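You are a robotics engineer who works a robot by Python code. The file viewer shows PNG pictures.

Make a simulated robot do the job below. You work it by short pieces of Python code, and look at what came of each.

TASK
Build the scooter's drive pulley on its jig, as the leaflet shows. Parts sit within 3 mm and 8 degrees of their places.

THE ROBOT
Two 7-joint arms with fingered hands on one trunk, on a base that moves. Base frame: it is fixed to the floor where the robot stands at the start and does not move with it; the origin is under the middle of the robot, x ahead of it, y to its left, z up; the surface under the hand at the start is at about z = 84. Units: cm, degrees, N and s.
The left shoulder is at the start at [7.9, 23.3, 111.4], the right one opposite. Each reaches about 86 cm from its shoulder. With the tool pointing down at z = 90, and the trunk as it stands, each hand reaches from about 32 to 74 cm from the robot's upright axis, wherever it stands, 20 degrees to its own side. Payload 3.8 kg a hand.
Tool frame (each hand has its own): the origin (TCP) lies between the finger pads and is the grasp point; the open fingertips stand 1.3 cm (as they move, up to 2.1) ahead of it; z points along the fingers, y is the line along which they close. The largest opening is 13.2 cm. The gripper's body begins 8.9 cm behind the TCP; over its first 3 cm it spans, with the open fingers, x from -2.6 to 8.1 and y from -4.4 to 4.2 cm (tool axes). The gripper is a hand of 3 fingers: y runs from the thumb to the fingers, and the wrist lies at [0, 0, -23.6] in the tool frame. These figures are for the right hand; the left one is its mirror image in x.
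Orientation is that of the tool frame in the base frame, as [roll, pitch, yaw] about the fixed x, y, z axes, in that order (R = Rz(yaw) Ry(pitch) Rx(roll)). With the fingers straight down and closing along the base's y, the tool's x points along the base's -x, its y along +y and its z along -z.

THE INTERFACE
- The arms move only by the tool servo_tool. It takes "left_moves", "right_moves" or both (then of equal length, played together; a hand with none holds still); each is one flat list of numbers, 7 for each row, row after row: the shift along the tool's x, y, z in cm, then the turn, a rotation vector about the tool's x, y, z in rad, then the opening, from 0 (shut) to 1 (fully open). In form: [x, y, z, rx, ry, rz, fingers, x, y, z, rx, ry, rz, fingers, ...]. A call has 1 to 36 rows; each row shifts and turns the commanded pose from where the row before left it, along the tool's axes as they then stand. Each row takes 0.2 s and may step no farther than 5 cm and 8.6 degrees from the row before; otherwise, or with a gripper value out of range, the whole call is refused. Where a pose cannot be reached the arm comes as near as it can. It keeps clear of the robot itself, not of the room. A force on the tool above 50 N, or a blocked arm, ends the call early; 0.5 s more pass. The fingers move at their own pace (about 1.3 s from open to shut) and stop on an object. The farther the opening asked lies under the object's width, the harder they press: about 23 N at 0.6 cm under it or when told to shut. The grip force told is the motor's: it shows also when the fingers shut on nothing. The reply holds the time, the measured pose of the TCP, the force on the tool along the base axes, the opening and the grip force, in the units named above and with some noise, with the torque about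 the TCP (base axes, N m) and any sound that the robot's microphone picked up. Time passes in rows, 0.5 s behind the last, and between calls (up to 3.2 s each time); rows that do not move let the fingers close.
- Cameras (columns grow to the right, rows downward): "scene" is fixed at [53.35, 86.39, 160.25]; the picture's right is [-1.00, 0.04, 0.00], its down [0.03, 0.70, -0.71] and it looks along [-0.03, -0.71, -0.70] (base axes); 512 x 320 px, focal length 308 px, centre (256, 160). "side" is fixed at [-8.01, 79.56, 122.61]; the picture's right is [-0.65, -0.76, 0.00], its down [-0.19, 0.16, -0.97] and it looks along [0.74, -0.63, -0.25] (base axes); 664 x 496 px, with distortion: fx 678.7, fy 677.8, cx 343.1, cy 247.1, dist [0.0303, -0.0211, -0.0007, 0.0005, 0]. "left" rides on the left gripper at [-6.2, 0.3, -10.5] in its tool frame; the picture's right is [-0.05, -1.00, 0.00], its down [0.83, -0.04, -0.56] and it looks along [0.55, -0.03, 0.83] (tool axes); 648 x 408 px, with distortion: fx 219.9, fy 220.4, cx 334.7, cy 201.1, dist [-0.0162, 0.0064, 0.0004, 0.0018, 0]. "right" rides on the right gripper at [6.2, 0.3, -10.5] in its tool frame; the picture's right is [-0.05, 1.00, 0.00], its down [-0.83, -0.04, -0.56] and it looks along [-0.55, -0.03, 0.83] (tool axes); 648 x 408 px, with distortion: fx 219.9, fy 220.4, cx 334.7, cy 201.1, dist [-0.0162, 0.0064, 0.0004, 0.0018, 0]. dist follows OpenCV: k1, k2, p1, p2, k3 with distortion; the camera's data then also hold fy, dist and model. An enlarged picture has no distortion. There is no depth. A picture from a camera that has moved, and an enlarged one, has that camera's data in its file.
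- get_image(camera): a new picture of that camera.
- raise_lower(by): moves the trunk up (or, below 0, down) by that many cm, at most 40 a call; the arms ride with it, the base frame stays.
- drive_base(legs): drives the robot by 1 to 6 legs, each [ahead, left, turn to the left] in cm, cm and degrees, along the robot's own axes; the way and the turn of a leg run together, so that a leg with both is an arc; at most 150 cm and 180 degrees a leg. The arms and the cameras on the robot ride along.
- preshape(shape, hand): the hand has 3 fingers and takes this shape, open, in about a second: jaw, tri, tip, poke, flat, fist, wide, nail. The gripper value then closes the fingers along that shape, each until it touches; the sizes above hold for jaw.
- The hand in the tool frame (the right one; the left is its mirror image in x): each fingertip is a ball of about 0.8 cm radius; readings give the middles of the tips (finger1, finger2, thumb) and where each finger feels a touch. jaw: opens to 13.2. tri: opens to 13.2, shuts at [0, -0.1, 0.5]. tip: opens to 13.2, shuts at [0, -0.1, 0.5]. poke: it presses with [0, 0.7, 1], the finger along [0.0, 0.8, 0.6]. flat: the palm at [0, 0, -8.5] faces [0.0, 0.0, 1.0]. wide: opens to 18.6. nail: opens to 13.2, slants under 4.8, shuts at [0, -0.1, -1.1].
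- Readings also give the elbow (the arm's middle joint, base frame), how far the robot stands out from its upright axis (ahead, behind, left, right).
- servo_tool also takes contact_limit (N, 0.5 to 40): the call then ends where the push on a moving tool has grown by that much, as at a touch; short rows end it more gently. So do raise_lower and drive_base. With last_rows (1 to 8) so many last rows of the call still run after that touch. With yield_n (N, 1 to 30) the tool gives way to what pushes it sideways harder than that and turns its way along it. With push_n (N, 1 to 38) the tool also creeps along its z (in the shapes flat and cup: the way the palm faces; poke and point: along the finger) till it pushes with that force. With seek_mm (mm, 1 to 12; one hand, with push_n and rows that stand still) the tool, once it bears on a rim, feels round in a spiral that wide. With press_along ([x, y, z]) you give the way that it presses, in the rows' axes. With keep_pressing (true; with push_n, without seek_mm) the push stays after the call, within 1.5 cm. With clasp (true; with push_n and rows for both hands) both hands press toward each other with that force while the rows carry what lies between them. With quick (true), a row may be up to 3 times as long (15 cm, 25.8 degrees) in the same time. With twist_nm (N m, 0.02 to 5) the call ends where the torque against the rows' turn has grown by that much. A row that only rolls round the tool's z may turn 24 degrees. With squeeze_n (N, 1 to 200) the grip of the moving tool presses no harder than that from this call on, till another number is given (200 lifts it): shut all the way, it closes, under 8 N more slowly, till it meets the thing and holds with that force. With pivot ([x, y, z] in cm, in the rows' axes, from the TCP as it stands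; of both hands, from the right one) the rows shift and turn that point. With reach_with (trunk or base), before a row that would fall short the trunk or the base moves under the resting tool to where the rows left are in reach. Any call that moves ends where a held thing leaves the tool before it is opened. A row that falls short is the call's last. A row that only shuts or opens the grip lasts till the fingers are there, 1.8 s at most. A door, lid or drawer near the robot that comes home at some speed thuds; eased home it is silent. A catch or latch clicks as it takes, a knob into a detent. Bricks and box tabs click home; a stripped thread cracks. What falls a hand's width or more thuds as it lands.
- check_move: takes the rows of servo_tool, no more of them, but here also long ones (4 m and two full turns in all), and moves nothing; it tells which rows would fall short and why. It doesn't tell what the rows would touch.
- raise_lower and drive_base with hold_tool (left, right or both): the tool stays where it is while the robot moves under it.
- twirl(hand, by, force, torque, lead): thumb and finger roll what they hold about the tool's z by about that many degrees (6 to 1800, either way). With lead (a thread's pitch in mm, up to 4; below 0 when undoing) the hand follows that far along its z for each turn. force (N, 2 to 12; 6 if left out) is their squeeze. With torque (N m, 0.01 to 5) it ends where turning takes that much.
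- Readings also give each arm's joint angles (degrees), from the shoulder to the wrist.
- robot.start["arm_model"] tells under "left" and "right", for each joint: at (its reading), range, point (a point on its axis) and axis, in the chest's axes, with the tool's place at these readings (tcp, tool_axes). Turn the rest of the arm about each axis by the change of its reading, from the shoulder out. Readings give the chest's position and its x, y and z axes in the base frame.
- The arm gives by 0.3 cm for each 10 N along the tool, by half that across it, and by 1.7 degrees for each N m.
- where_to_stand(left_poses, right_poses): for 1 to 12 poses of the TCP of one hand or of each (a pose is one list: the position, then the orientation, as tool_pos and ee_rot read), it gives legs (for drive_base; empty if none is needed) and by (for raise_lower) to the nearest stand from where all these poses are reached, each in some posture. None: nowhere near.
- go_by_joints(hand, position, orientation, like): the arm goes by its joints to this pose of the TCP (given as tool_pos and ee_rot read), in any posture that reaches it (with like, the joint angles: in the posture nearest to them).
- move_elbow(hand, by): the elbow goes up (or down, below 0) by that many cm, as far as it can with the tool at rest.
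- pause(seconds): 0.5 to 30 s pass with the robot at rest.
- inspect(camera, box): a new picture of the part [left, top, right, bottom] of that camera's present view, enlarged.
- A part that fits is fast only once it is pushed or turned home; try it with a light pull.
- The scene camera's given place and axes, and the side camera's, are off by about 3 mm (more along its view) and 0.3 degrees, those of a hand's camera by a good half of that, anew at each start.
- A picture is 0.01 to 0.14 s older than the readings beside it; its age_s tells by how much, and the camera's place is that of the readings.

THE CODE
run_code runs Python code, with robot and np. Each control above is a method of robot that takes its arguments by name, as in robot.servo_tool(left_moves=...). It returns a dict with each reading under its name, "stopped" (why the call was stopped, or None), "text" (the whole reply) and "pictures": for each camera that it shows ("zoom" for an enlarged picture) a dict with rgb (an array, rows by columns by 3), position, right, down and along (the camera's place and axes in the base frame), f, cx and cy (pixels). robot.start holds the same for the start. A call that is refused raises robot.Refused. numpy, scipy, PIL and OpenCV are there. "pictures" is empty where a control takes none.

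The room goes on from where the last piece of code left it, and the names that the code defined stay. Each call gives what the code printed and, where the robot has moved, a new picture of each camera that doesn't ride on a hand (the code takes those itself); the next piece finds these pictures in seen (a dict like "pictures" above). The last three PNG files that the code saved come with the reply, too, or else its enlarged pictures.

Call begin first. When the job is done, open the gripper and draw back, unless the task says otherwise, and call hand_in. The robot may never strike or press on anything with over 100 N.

Request:
begin()

```text
The code runs in /workdir/runs/start0.
time: 0.0
left_tool_pos: [23.72, 19.14, 115.76]
left_ee_rot: [180.0, 0.0, 179.9]
left_contact_force: [0.7, -0.7, 0.1]
left_moment: [-0.02, 0.02, -0.02]
left_width: 13.19
left_finger_force: 0.0
left_shape: jaw
left_fingertips: [[-1.21, 7.4, 0.48], [1.21, 7.41, 0.47], [0.05, -7.55, 0.4]]
left_joint angles: [126.1, 74.4, -32.1, 128.5, -32.9, 115.2, 14.6]
left_elbow: [28.69, 44.51, 124.39]
right_tool_pos: [43.59, -5.32, 111.18]
right_ee_rot: [179.9, -0.1, 179.9]
right_contact_force: [0.1, -0.5, 0.9]
right_moment: [-0.04, 0.02, 0.01]
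right_width: 13.18
right_finger_force: 0.0
right_shape: jaw
right_fingertips: [[1.24, 7.36, 0.5], [-1.25, 7.44, 0.48], [-0.01, -7.52, 0.36]]
right_joint angles: [124.0, 46.8, -52.7, 94.7, 109.7, -115.2, -6.7]
right_elbow: [37.7, -31.1, 121.2]
trunk travel left (down, up): [-40.0, 8.2]
robot x, y, heading: [-0.24, -0.0, 0.1]
stands out: [47.8, 28.0, 52.1, 38.4]
chest position: [3.39, -0.05, 110.05]
chest axes: [[0.9148, 0.0, -0.4039], [0.0, 1.0, 0.0], [0.4039, 0.0, 0.9148]]
at 0 s; pictures: scene, side
```

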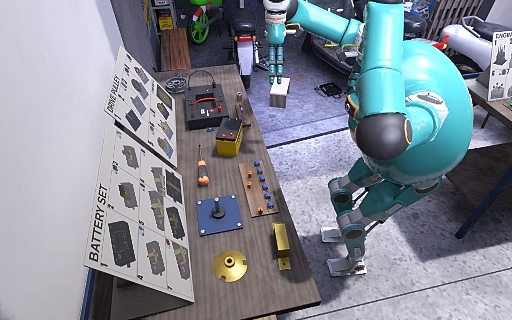

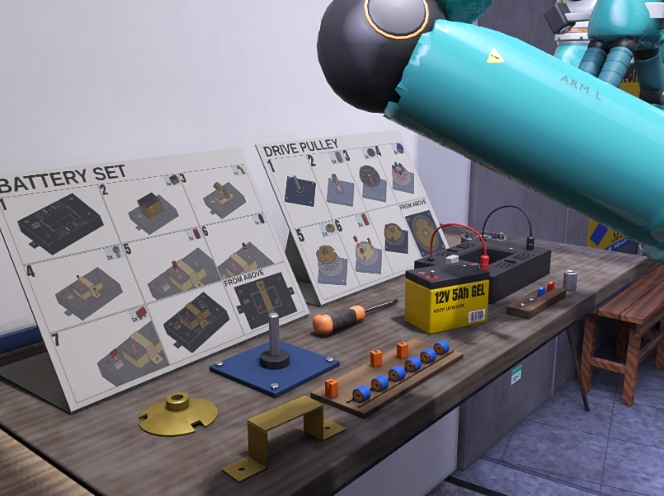

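```python
from PIL import Image
import cv2
def save(p,name,scale=1):
    im=Image.fromarray(p['rgb'] if isinstance(p,dict) else p)
    if scale!=1: im=im.resize((int(im.width*scale),int(im.height*scale)),Image.LANCZOS)
    im.save(name)
r=robot.inspect(camera='side',box=[250,125,460,310]); save(r['pictures']['zoom'],'a.png'); print(r['text'], r['pictures']['zoom']['rgb'].shape)
r=robot.inspect(camera='scene',box=[160,60,270,170]); save(r['pictures']['zoom'],'b.png')
r=robot.inspect(camera='scene',box=[180,150,310,290]); save(r['pictures']['zoom'],'c.png')
print(robot.start.keys())
```

```text
2.69 times; it has an f, cx and cy of its own (498, 664, 3)
dict_keys(['stopped', 'text', 'time', 'left_tool_pos', 'left_ee_rot', 'left_contact_force', 'left_moment', 'left_width', 'left_finger_force', 'left_shape', 'left_fingertips', 'left_joint angles', 'left_elbow', 'right_tool_pos', 'right_ee_rot', 'right_contact_force', 'right_moment', 'right_width', 'right_finger_force', 'right_shape', 'right_fingertips', 'right_joint angles', 'right_elbow', 'trunk travel left (down, up)', 'robot x, y, heading', 'stands out', 'chest position', 'chest axes', 'pictures', 'arm_model'])
at 0 s; pictures: a.png, b.png, c.png
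```

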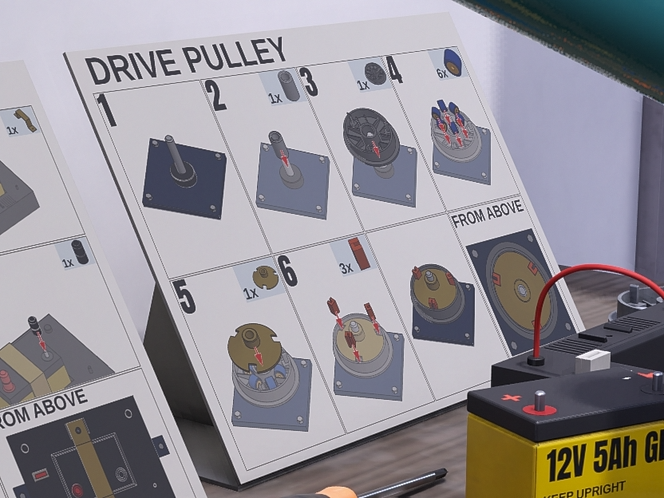

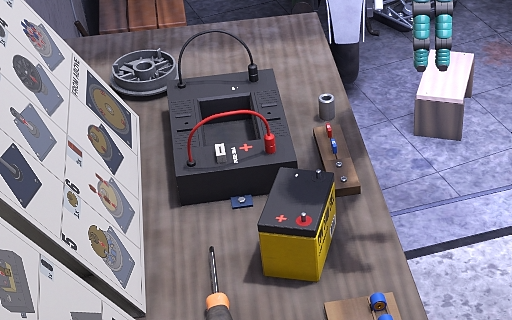

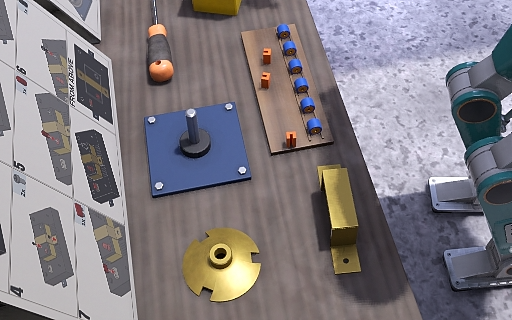

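```python
r=robot.inspect(camera='side',box=[265,145,375,227]); save(r['pictures']['zoom'],'a.png',1.5)
r=robot.inspect(camera='side',box=[340,135,450,217]); save(r['pictures']['zoom'],'b.png',1.5)
r=robot.inspect(camera='side',box=[295,210,405,292]); save(r['pictures']['zoom'],'c.png',1.5)
print(robot.start['arm_model'])
```

```text
{'left': {'at': [126.08, 74.39, -32.12, 128.53, -32.92, 115.16, 14.61], 'range': [[-66.0, 170.0], [-23.0, 147.0], [-147.0, 147.0], [2.0, 144.0], [-164.0, 164.0], [-115.0, 115.0], [-172.0, 172.0]], 'point': [[2.0, 17.39, 0.0], [3.65, 23.33, 3.1], [7.88, 30.19, 8.45], [17.36, 44.54, 23.36], [14.5, 36.82, 28.98], [6.8, 19.09, 34.99], [9.02, 19.09, 29.96]], 'axis': [[0.0, -0.9553, -0.2955], [-0.5889, -0.2388, 0.7721], [-0.4378, -0.7087, -0.5532], [0.8885, -0.4352, -0.1456], [0.3803, 0.8759, -0.2971], [0.8854, -0.252, 0.3906], [-0.4036, 0.0001, 0.9149]], 'slides': [False, False, False, False, False, False, False], 'tcp': [16.34, 19.09, 13.36], 'tool_axes': [[-0.9149, -0.0002, -0.4036], [-0.0002, 1.0, -0.0002], [0.4036, -0.0001, -0.9149]]}, 'right': {'at': [124.05, 46.8, -52.69, 94.73, 109.73, -115.17, -6.71], 'range': [[-66.0, 170.0], [-23.0, 147.0], [-147.0, 147.0], [2.0, 144.0], [-164.0, 164.0], [-115.0, 115.0], [-172.0, 172.0]], 'point': [[2.0, -17.39, 0.0], [3.69, -23.35, 3.04], [10.66, -26.53, 8.95], [26.88, -31.35, 24.17], [28.3, -23.55, 30.22], [26.82, -5.37, 39.0], [29.04, -5.36, 33.96]], 'axis': [[0.0, -0.9553, 0.2955], [0.5598, -0.2449, -0.7916], [0.7204, -0.3281, 0.611], [-0.6934, -0.3583, 0.6252], [-0.0731, 0.8981, 0.4336], [0.9089, -0.119, 0.3998], [0.4028, 0.0012, -0.9153]], 'slides': [False, False, False, False, False, False, False], 'tcp': [36.34, -5.34, 17.37], 'tool_axes': [[-0.9153, 0.0022, -0.4028], [0.0015, 1.0, 0.002], [0.4028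, 0.0012, -0.9153]]}}
at 0 s; pictures: a.png, b.png, c.png
```

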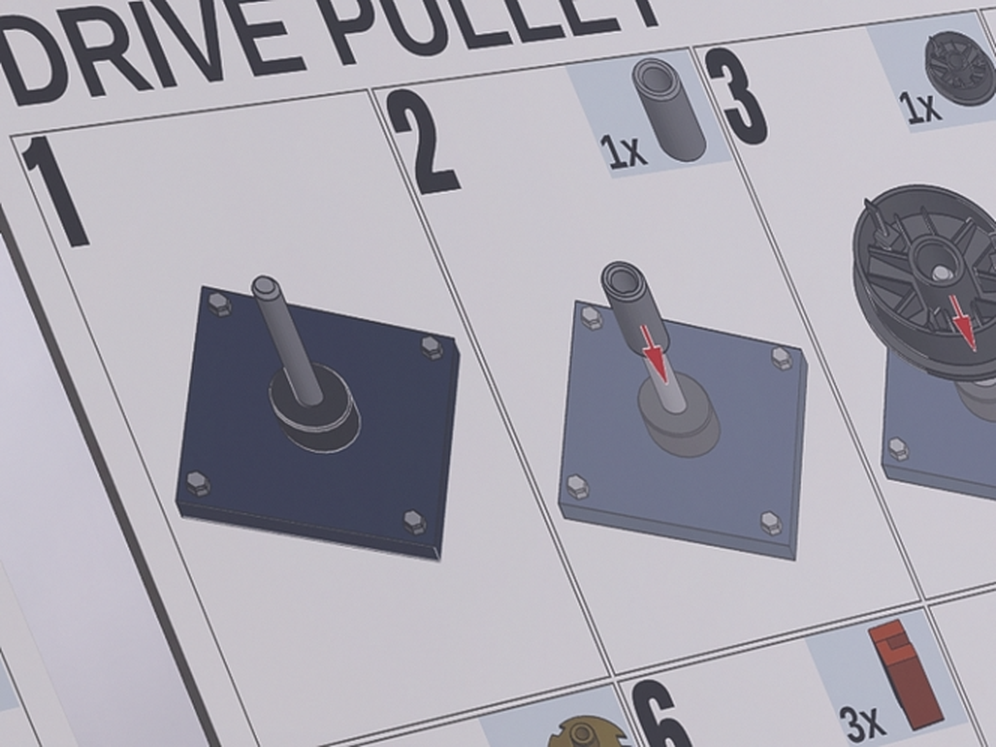

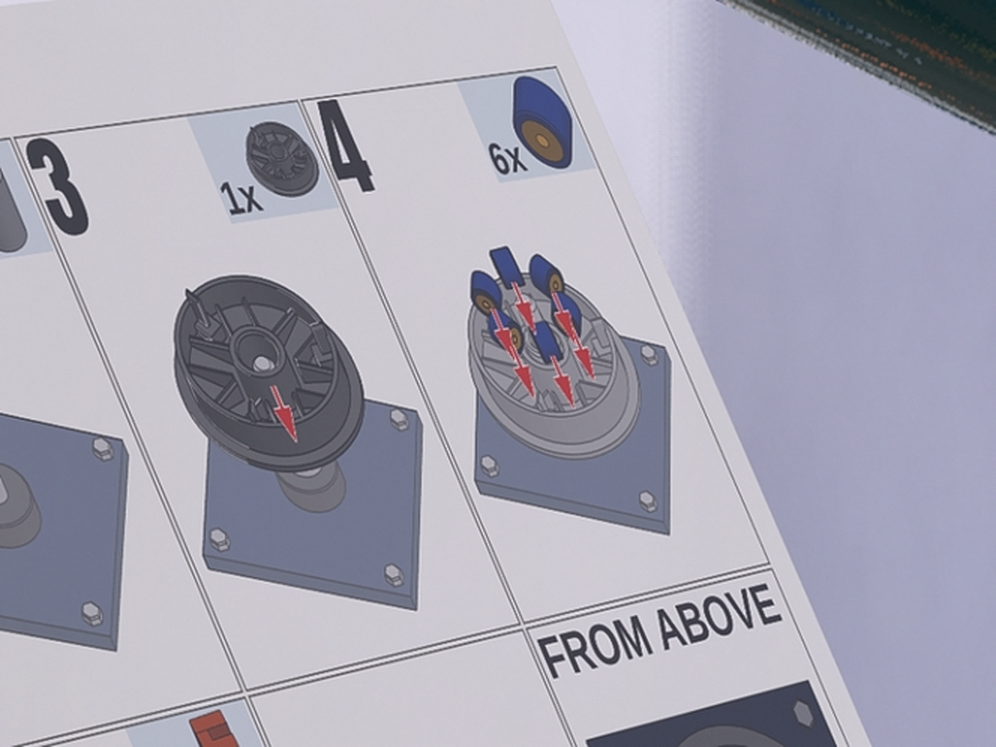

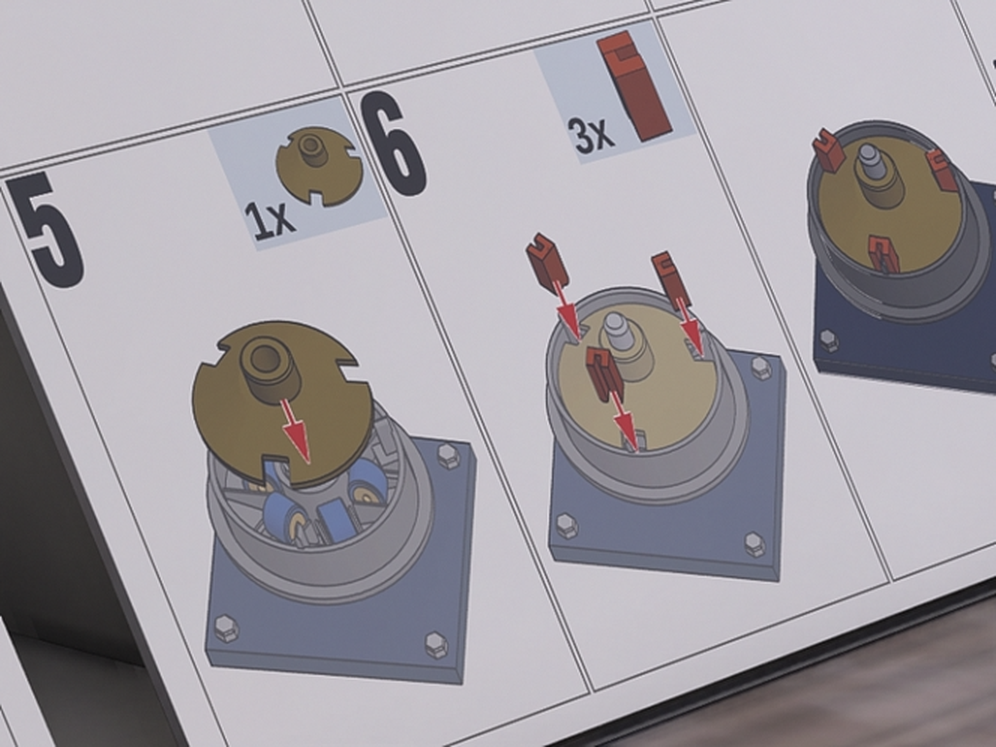

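```python
r=robot.inspect(camera='side',box=[365,190,475,272]); save(r['pictures']['zoom'],'a.png',1.5)
r=robot.get_image(camera='left'); save(r['pictures']['left'],'b.png',1.5); print(r['text']); print({k:v for k,v in r['pictures']['left'].items() if k!='rgb'})
r=robot.get_image(camera='right'); save(r['pictures']['right'],'c.png',1.5)
```

```text
taken
{'position': array([ 29.88,  19.55, 126.12]), 'right': array([ 5.250e-02, -9.986e-01,  4.000e-04]), 'down': array([-0.8317, -0.0434,  0.5535]), 'along': array([-0.5527, -0.0294, -0.8328]), 'f': 219.9, 'cx': 334.7, 'cy': 201.1, 'fy': 220.4, 'dist': array([-0.0162,  0.0064,  0.0004,  0.0018,  0.    ]), 'model': 'radial', 'age_s': 0.027}
at 0 s; pictures: a.png, b.png, c.png
```

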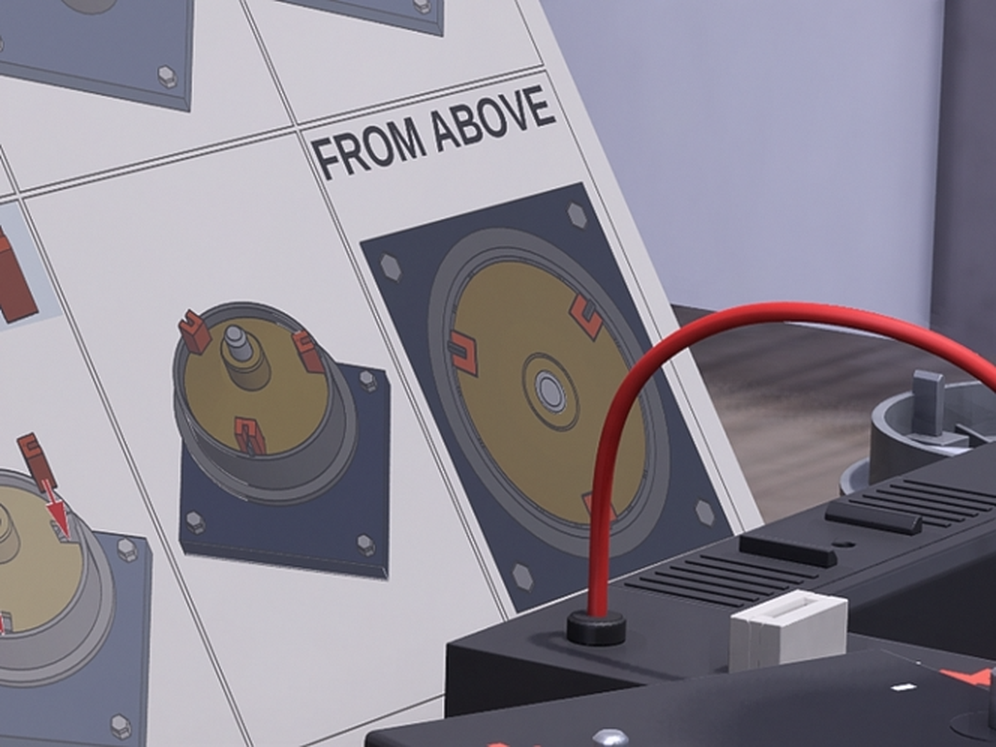

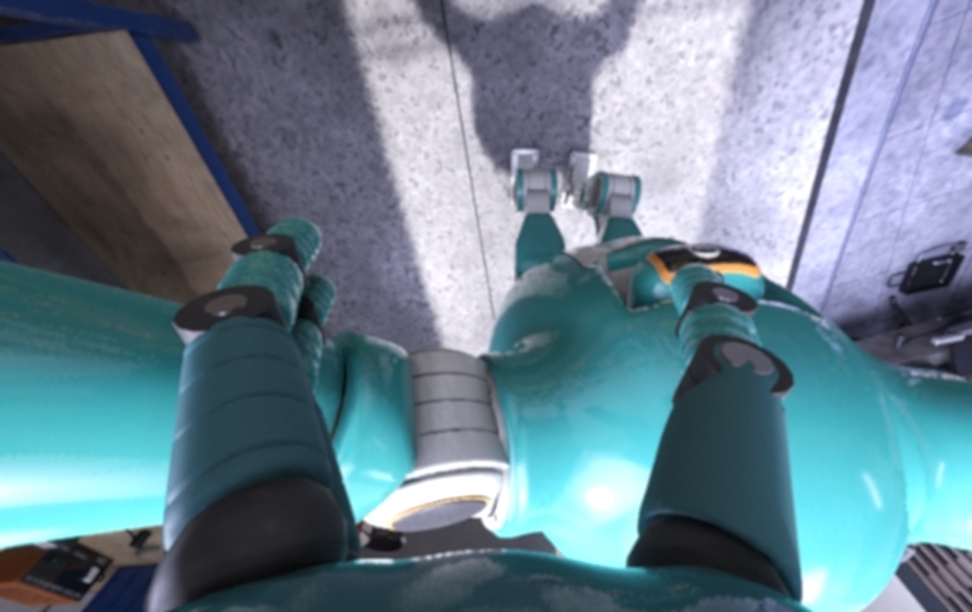

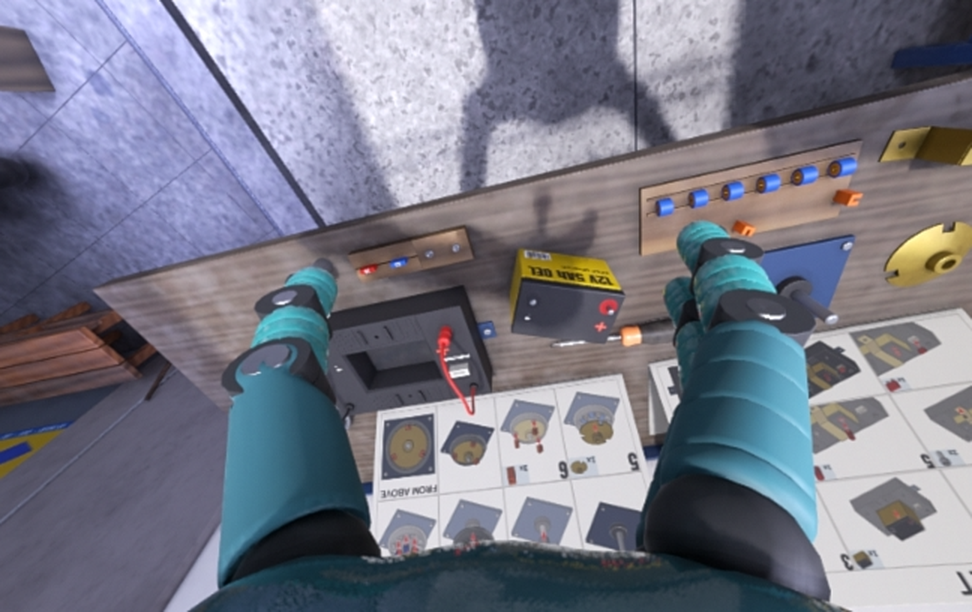

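```python
from scipy.spatial.transform import Rotation as Rot
np.set_printoptions(precision=2,suppress=True,linewidth=160)
def Kof(p): return np.array([[p['f'],0,p['cx']],[0,p.get('fy',p['f']),p['cy']],[0,0,1.]])
def Rof(p): return np.array([p['right'],p['down'],p['along']]).T
def ray(p,u,v):
    d=p.get('dist',None)
    if d is not None:
        xy=cv2.undistortPoints(np.array([[[u,v]]],float),Kof(p),np.array(d,float))[0,0]
    else: xy=np.array([(u-p['cx'])/p['f'],(v-p['cy'])/p.get('fy',p['f'])])
    w=Rof(p)@np.array([xy[0],xy[1],1.]); return np.array(p['position'],float),w/np.linalg.norm(w)
def onz(p,u,v,z):
    o,w=ray(p,u,v); return o+w*(z-o[2])/w[2]
def proj(p,P):
    P=np.atleast_2d(np.array(P,float)); c=(P-np.array(p['position']))@np.linalg.inv(Rof(p)).T
    d=p.get('dist',None)
    uv,_=cv2.projectPoints(c.reshape(-1,1,3),np.zeros(3),np.zeros(3),Kof(p),np.array(d,float) if d is not None else np.zeros(5))
    return uv.reshape(-1,2)
def tri(*obs):
    A=np.zeros((3,3));b=np.zeros(3);rs=[]
    for p,u,v in obs:
        o,w=ray(p,u,v);M=np.eye(3)-np.outer(w,w);A+=M;b+=M@o;rs.append((o,M))
    X=np.linalg.solve(A,b); return X,[round(float(np.linalg.norm(M@(X-o))),2) for o,M in rs]
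sc=robot.start['pictures']['scene']; sd=robot.start['pictures']['side']
print('shaft top',tri((sc,216.5,198.5),(sd,273.5,316)))
print('plate hub',tri((sc,229.5,261),(sd,177.5,398)))
print('sleeve top',tri((sc,239.5,94),(sd,570.5,272)))
print('jig corner',tri((sc,243,228.5),(sd,275,393)))
for n,(u,v) in dict(pulley=(176,84),roll1=(270,205),roll6=(257,163),sl1=(260,212),sl2=(249,186),sl3=(249.5,175),edge1=(320,300),edge2=(236,65),leaf1=(193,301),leaf2=(177,168),leaf3=(175,99)).items(): print(n,onz(sc,u,v,85))
r=robot.inspect(camera='side',box=[300,325,470,425]); save(r['pictures']['zoom'],'a.png',1.5)
r=robot.inspect(camera='side',box=[125,300,345,450]); save(r['pictures']['zoom'],'b.png',1.5)
r=robot.inspect(camera='scene',box=[150,60,235,113]); save(r['pictures']['zoom'],'c.png',2)
```

```text
shaft top (array([62.18, 31.86, 91.57]), [0.25, 0.25])
plate hub (array([58.49, 48.01, 86.38]), [0.07, 0.07])
sleeve top (array([ 55.52, -28.32,  87.49]), [0.15, 0.15])
jig corner (array([54.9 , 37.19, 84.74]), [0.09, 0.09])
pulley [ 85.07 -42.31  85.  ]
roll1 [46.61 29.52 85.  ]
roll6 [49.73 11.33 85.  ]
sl1 [49.78 31.97 85.  ]
sl2 [52.78 21.66 85.  ]
sl3 [52.48 16.86 85.  ]
edge1 [36.84 58.12 85.  ]
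edge2 [ 57.17 -59.56  85.  ]
leaf1 [67.08 57.03 85.  ]
leaf2 [77.01 12.55 85.  ]
leaf3 [ 83.73 -29.74  85.  ]
at 0 s; pictures: a.png, b.png, c.png
```

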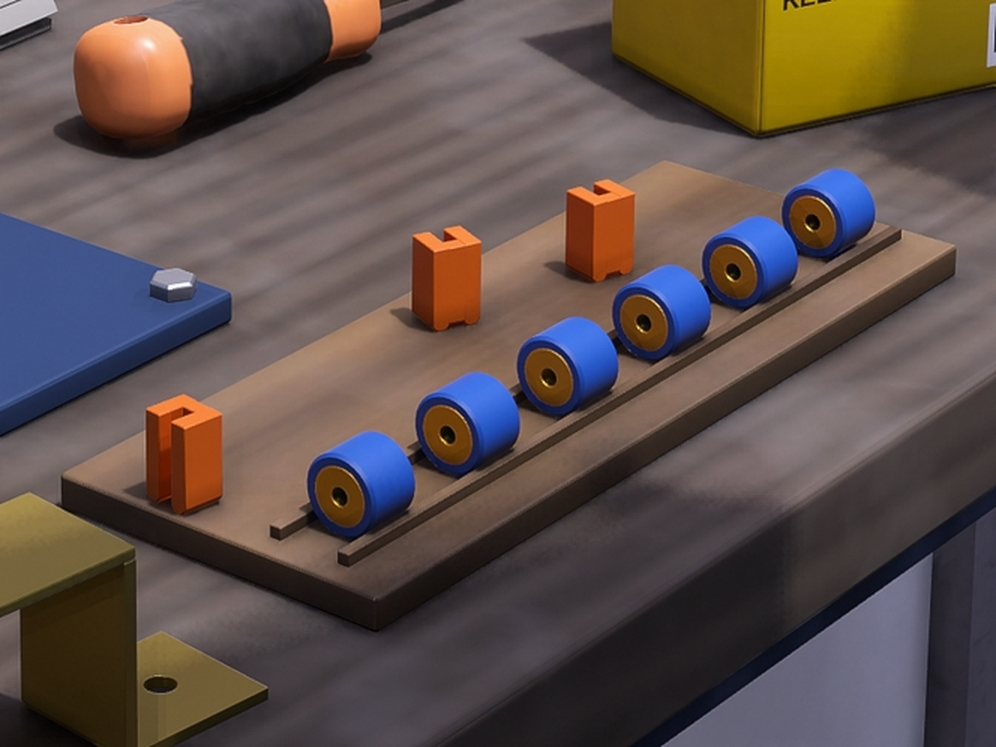

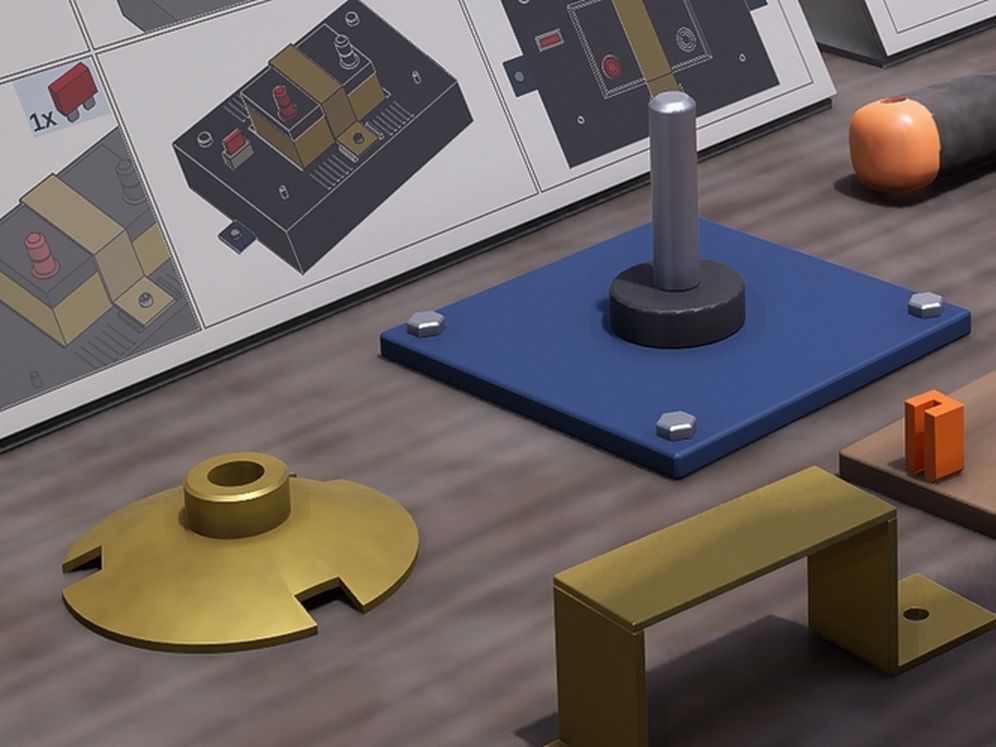

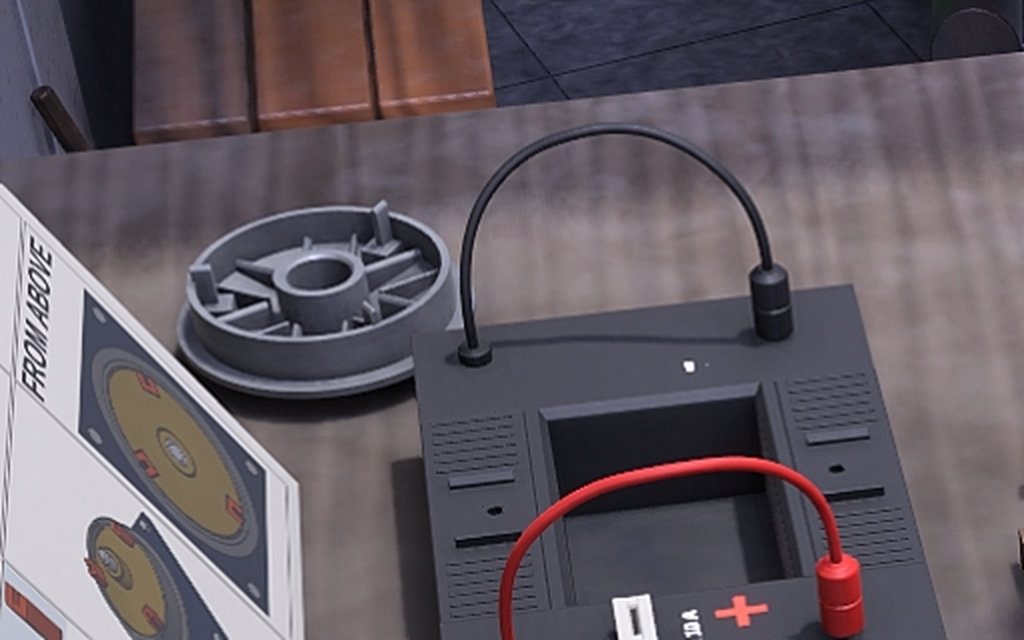

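```python
ST=dict(robot.start)
def upd(r):
    for k,v in r.items():
        if k not in('pictures',): ST[k]=v
    return r
def RPY(e): return Rot.from_euler('xyz',e,degrees=True).as_matrix()
def toRPY(R): return Rot.from_matrix(R).as_euler('xyz',degrees=True)
def pose(h): return np.array(ST[h+'_tool_pos'],float),RPY(ST[h+'_ee_rot'])
def Rz(a): return Rot.from_euler('z',a,degrees=True).as_matrix()
def Rx(a): return Rot.from_euler('x',a,degrees=True).as_matrix()
def Ry(a): return Rot.from_euler('y',a,degrees=True).as_matrix()
def down(yaw): return RPY([180,0,yaw])
GR={'left':1.0,'right':1.0}
def mkrows(h,wps,step=4.0,astep=7.5,start=None):
    p,R=start if start is not None else pose(h); rows=[]; g=GR[h]
    for wp in wps:
        P=np.array(wp[0],float) if wp[0] is not None else p; Q=wp[1] if len(wp)>1 and wp[1] is not None else R
        g=wp[2] if len(wp)>2 and wp[2] is not None else g
        rv=Rot.from_matrix(R.T@Q).as_rotvec()
        n=max(1,int(np.ceil(np.linalg.norm(P-p)/step)),int(np.ceil(np.degrees(np.linalg.norm(rv))/astep)))
        d=(P-p)/n
        for i in range(n):
            rows.append(list(R.T@d)+list(rv/n)+[g]); R=R@Rot.from_rotvec(rv/n).as_matrix()
        p=P
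    return rows
def flat(rows): return [float(x) for r in rows for x in r]
def brief(r,h):
    print(f"t={r['time']} {h} pos",np.array(r[h+'_tool_pos']),'rot',np.array(r[h+'_ee_rot']),'F',np.array(r[h+'_contact_force']),'w',r[h+'_width'],'grip',r[h+'_finger_force'],'| stopped:',r['stopped'])
    known=('time','left_','right_','trunk travel','robot x','stands out','chest ')
    for l in r['text'].split('\n'):
        if l.strip() and not l.startswith(known): print('   >>',l)
def move(h,wps,step=4.0,astep=7.5,hold=0,quiet=False,**kw):
    rows=mkrows(h,wps,step,astep); rows+= [[0]*6+[rows[-1][6]]]*hold
    for i in range(0,len(rows),36):
        r=upd(robot.servo_tool(**{h+'_moves':flat(rows[i:i+36])},**kw))
        GR[h]=rows[i:i+36][-1][6]
        if r['stopped']: break
    if not quiet: brief(r,h)
    return r
def check(h,wps):
    rows=mkrows(h,wps,step=12,astep=20)
    r=robot.check_move(**{h+'_moves':flat(rows)}); print(r['text']); return r
def pic(c): return robot.get_image(camera=c)['pictures'][c]
def zoom(c,box): return robot.inspect(camera=c,box=[int(round(b)) for b in box])['pictures']['zoom']
SZ={'left':(648,408),'right':(648,408),'side':(664,496),'scene':(512,320)}
def zoomat(c,P,k=6,p=None):
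    p=p or pic(c); u,v=proj(p,P)[0]; W,H=SZ[c]; w,h=W/k,H/k
    l=min(max(u-w/2,0),W-w); t=min(max(v-h/2,0),H-h)
    return zoom(c,[l,t,l+w,t+h])
print(robot.where_to_stand(right_poses=[[84,-41,88,180,0,180],[84,-41,104,180,0,180],[55.5,-28.3,87,180,0,180]])['text'])
print(robot.where_to_stand(right_poses=[[62,32,88,180,0,180],[62,32,104,180,0,180],[62,32,88,180,0,220]])['text'])
print(robot.where_to_stand(left_poses=[[62,32,88,180,0,0],[62,32,104,180,0,0],[62,32,88,180,0,60],[62,32,88,180,0,-60],[58,48,86,180,0,0],[49,11,86,180,0,0]])['text'])
z=zoom('right',[235,240,435,366]); save(Image.fromarray(z['rgb']).rotate(180).__array__(),'a.png',1.6)
```

```text
legs: [[30.0, -22.5, 0.0]]
by: 0.0
legs: [[22.5, 22.5, 0.0]]
by: 0.0
legs: [[7.5, 0.0, 0.0]]
by: 0.0
Traceback (most recent call last):
  File "code5", line 54, in <module>
    z=zoom('right',[235,240,435,366]); save(Image.fromarray(z['rgb']).rotate(180).__array__(),'a.png',1.6)
                                            ^^^^^^^^^^^^^^^^^^^^^^^^^^^^^^^^^^^^^^^^^^^^^^^
AttributeError: 'Image' object has no attribute '__array__'
at 0 s; pictures: scene, side, 017_zoom.png
```

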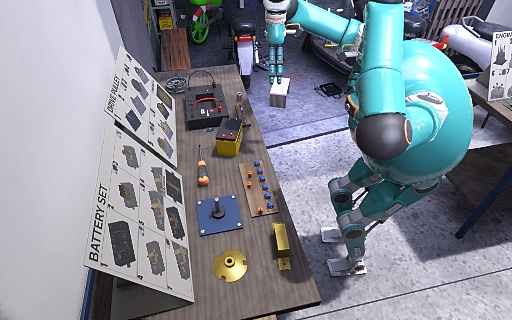

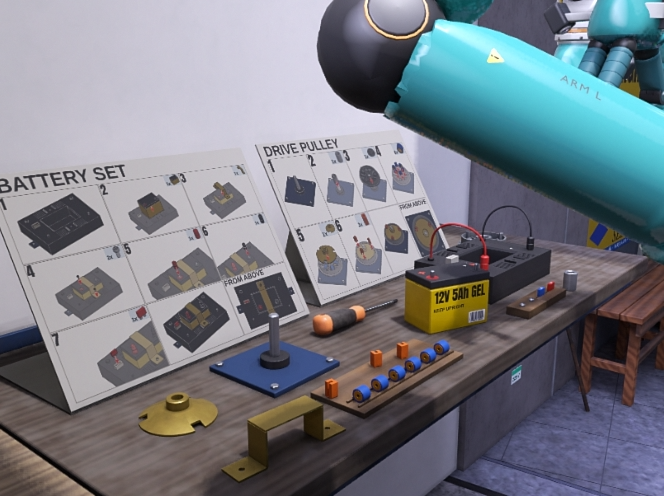

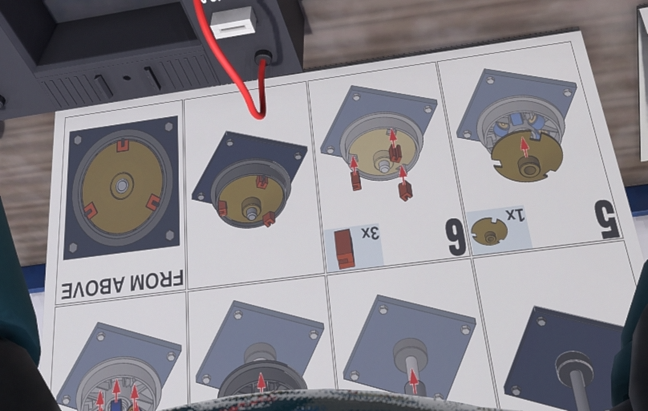

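```python
def r180(z): return np.ascontiguousarray(z['rgb'][::-1,::-1])
z=zoom('right',[240,266,348,334]); save(r180(z),'a.png',2); zA=z
z=zoom('right',[320,252,428,320]); save(r180(z),'b.png',2)
```

```text
at 0 s; pictures: a.png, b.png
```

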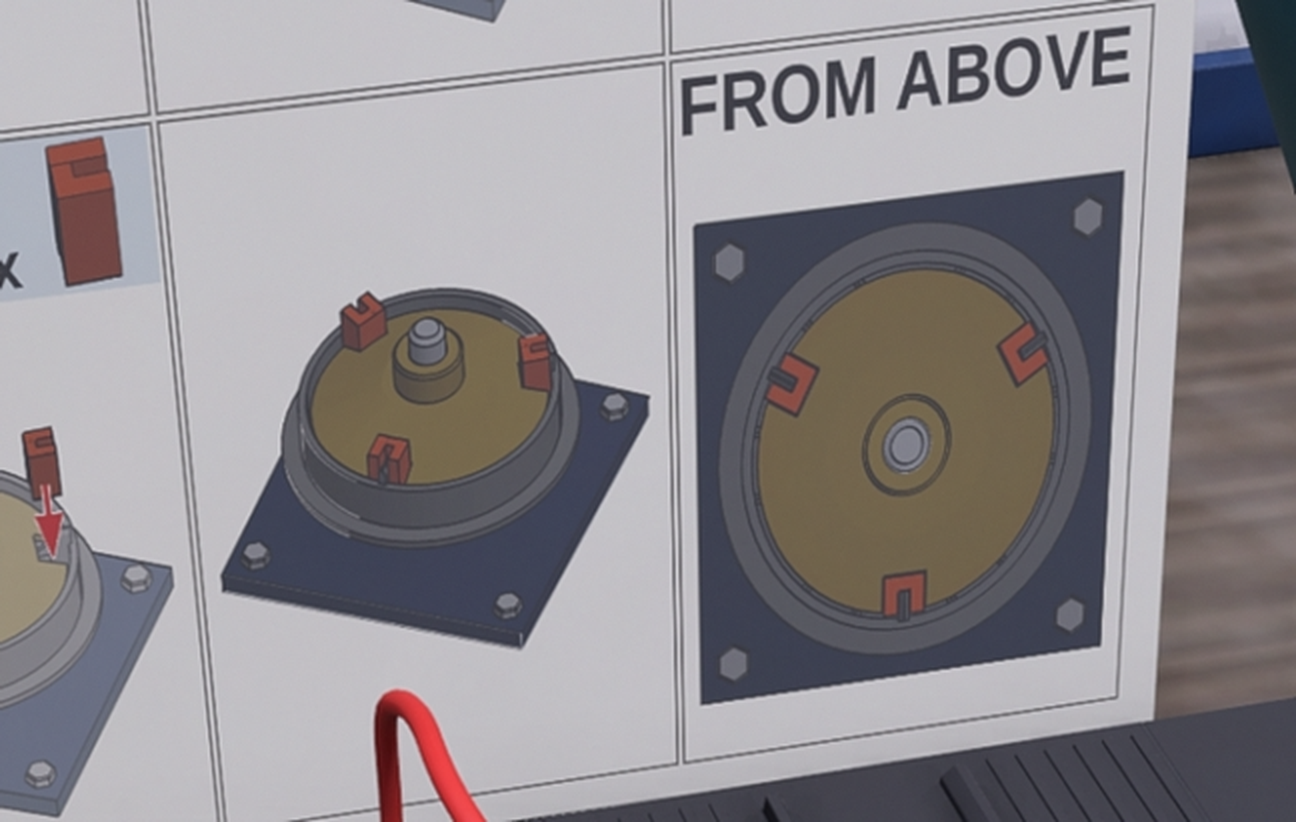

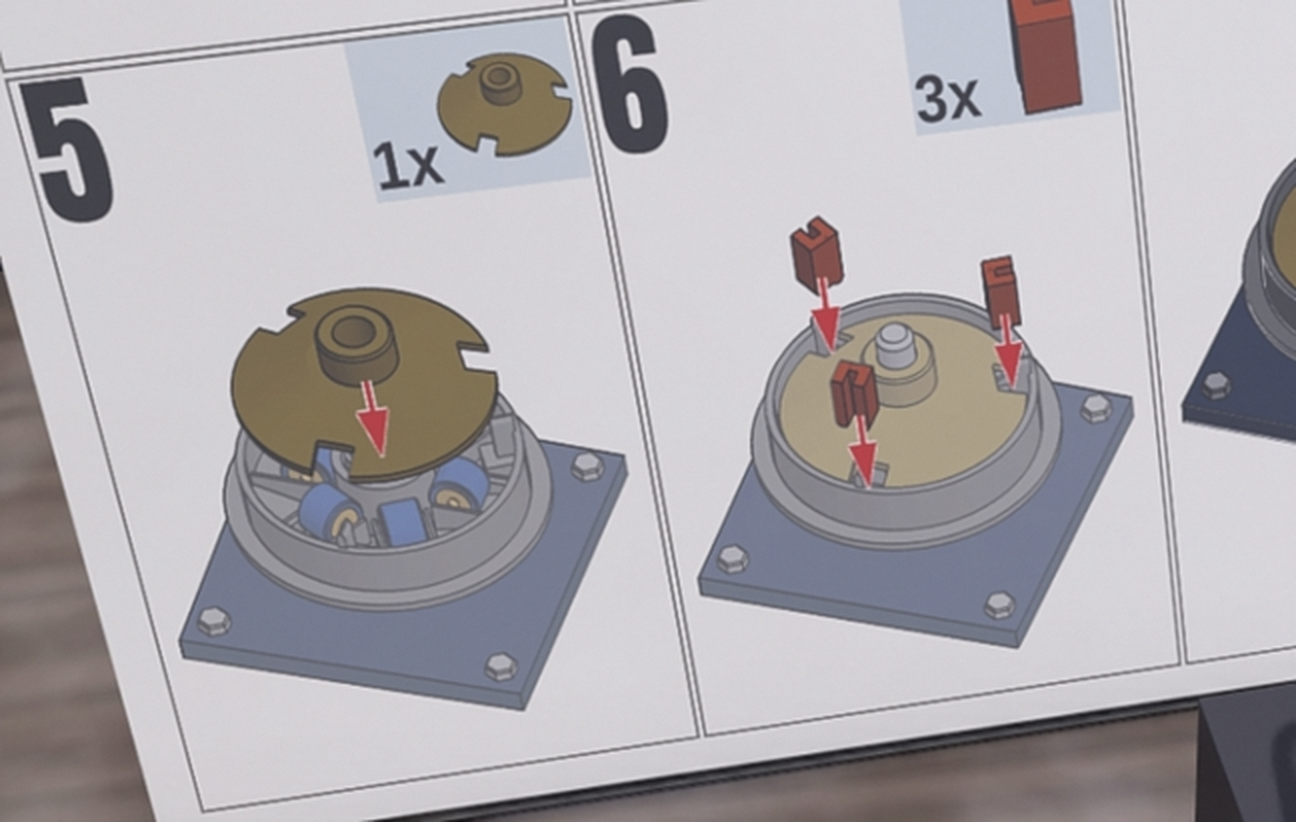

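```python
zs=zoomat('side',[62,31.8,87.5],k=5.5); save(zs,'a.png',1.5)
zc=zoomat('scene',[62,31.8,87],k=6); save(zc,'b.png',2)
zs2=zoomat('side',[55.5,-28.3,86],k=6); save(zs2,'c.png',1.5)
```

```text
at 0 s; pictures: a.png, b.png, c.png
```

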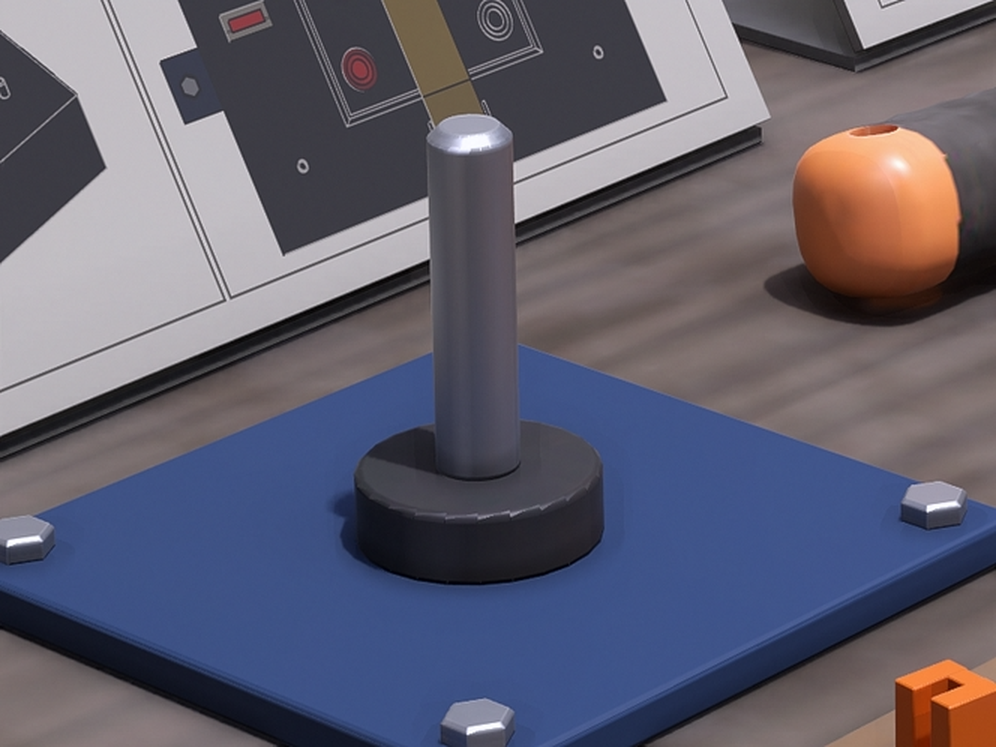

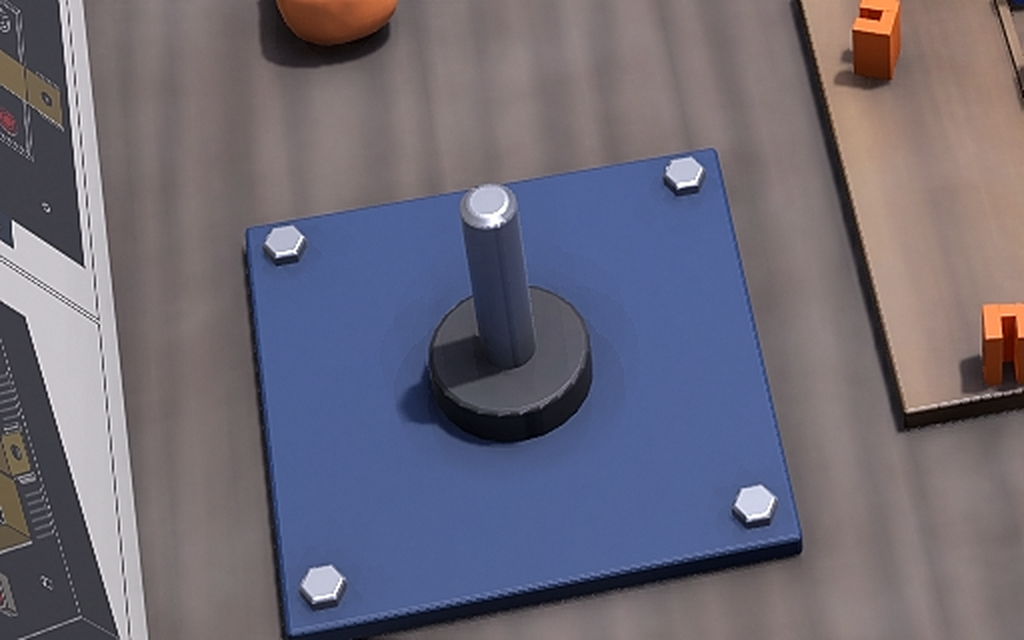

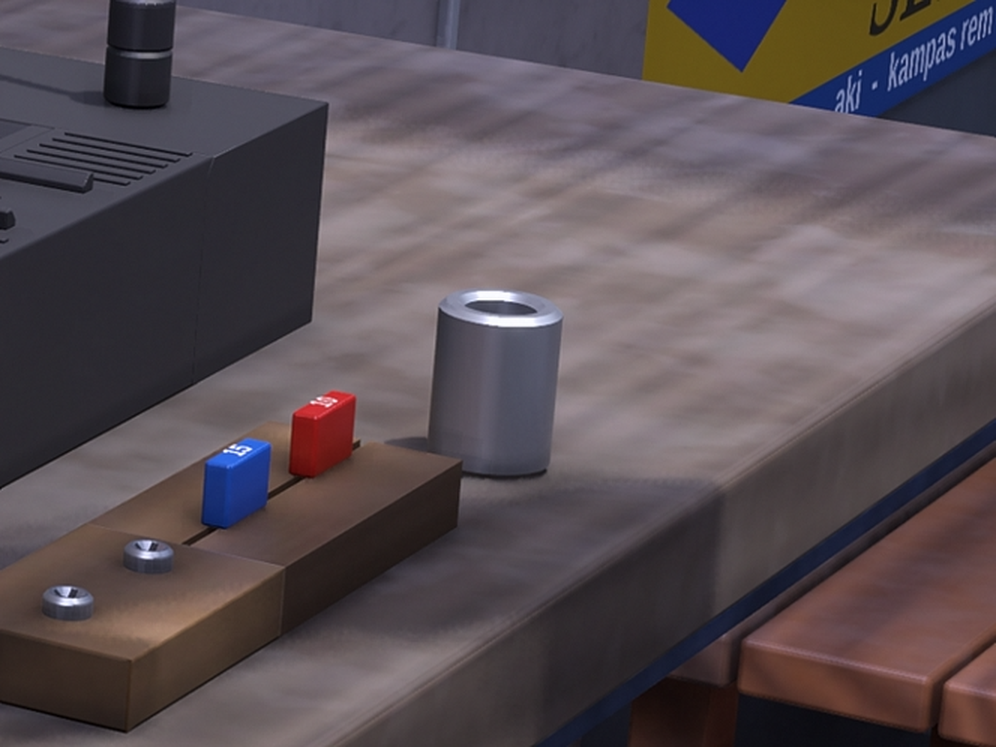

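```python
def O(p,U,V,s): return (p,U/s,V/s)
top=tri(O(zs,469,126,1.5),O(zc,488,202,2)); print('shaft top',top)
b1=tri(O(zs,478,714,1.5),O(zc,755,503,2)); print('bolt FL',b1)
b2=tri(O(zs,934,495,1.5),O(zc,684,172,2)); print('bolt FR',b2)
b3=tri(O(zs,20,530,1.5),O(zc,323,583,2)); print('bolt BL',b3)
cb=tri(O(zs,479,468,1.5),O(zc,510,348,2)); print('collar top',cb)
d=b1[0]-b2[0]; print('jig angle',np.degrees(np.arctan2(d[1],d[0]))-90,np.linalg.norm(d))
d=b3[0]-b1[0]; print('jig angle',np.degrees(np.arctan2(d[1],d[0])),np.linalg.norm(d))
def depth(p,P): return (np.array(P)-p['position'])@p['along']
print('shaft dia',85/1.5/zs['f']*depth(zs,top[0]),'collar',248/1.5/zs['f']*depth(zs,cb[0]))
S=np.array([55.5,-28.3,87]); print('sleeve dia',123/1.5/zs2['f']*depth(zs2,S),'bore',73/1.5/zs2['f']*depth(zs2,S))
print(onz(zs2,488/1.5,460/1.5,84.0),onz(zs2,501/1.5,306/1.5,87.3))
check('right',[([52,-27,100],down(190))])
```

```text
shaft top (array([62.12, 32.03, 91.78]), [0.1, 0.1])
bolt FL (array([56.06, 36.28, 85.19]), [0.08, 0.08])
bolt FR (array([57.88, 26.02, 85.19]), [0.11, 0.11])
bolt BL (array([66.33, 38.04, 85.15]), [0.08, 0.08])
collar top (array([62.1 , 32.02, 85.95]), [0.11, 0.11])
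jig angle 10.08516167674101 10.418209089737408
jig angle 9.766183002003572 10.4208403637546
shaft dia 1.346894574959858 collar 3.9935598366422105
sleeve dia 2.480937700799765 bore 1.4724264403120553
[ 55.74 -28.6   84.  ] [ 55.69 -28.5   87.3 ]
every row is in reach
right fingertips at the last pose, as now bent (base frame): [[49.6, -19.9, 99.6], [51.9, -19.5, 99.6], [53.3, -34.4, 99.7]]
at 0 s; pictures: scene, side
```

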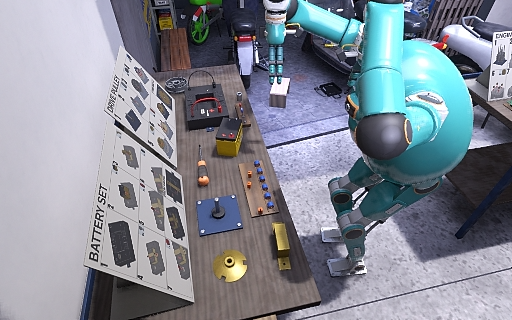

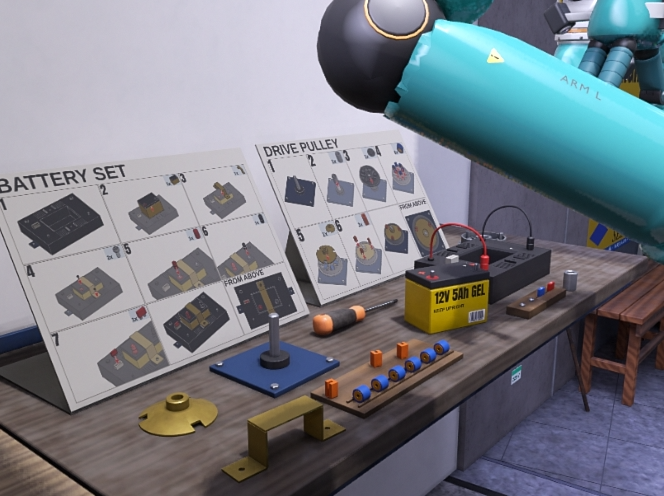

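```python
r=move('right',[([53,-27,101],down(190))])
print(r['text'])
p=pic('right'); save(r180(p),'a.png',1.5); pA=p
z=zoomat('right',[55.7,-28.5,86],k=4,p=p); save(z,'b.png',1.5); zA=z
```

```text
t=1.9 right pos [ 52.88 -27.02 100.94] rot [-179.8   -0.1 -169.8] F [-0.1  0.5  0.6] w 13.18 grip 0.1 | stopped: None
   >> right joints allow a turn about the tool's z of: [230.0, -110.0]
time: 1.9
left_tool_pos: [23.72, 19.15, 115.76]
left_ee_rot: [180.0, 0.0, 179.9]
left_contact_force: [0.6, -0.4, -0.4]
left_moment: [0.02, -0.03, 0.01]
left_width: 13.19
left_finger_force: 0.0
left_shape: jaw
left_fingertips: [[-1.21, 7.4, 0.48], [1.21, 7.41, 0.47], [0.05, -7.55, 0.4]]
left_joint angles: [125.0, 74.4, -31.9, 129.0, -33.3, 114.9, 14.5]
left_elbow: [28.4, 44.59, 124.56]
right_tool_pos: [52.88, -27.02, 100.94]
right_ee_rot: [-179.8, -0.1, -169.8]
right_contact_force: [-0.1, 0.5, 0.6]
right_moment: [0.01, 0.02, 0.0]
right_width: 13.18
right_finger_force: 0.1
right_shape: jaw
right_fingertips: [[1.24, 7.36, 0.5], [-1.25, 7.44, 0.48], [-0.01, -7.52, 0.36]]
right_joint angles: [111.7, 74.8, -67.6, 92.8, 102.5, -100.9, -54.8]
right_elbow: [30.3, -45.63, 118.4]
right joints allow a turn about the tool's z of: [230.0, -110.0]
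trunk travel left (down, up): [-40.0, 8.2]
robot x, y, heading: [-0.24, -0.0, 0.1]
stands out: [58.1, 28.0, 52.2, 52.4]
chest position: [3.34, -0.04, 110.38]
chest axes: [[0.9173, 0.0, -0.3981], [0.0, 1.0, -0.0001], [0.3981, 0.0001, 0.9173]]
at 2 s; pictures: scene, side, a.png, b.png
```

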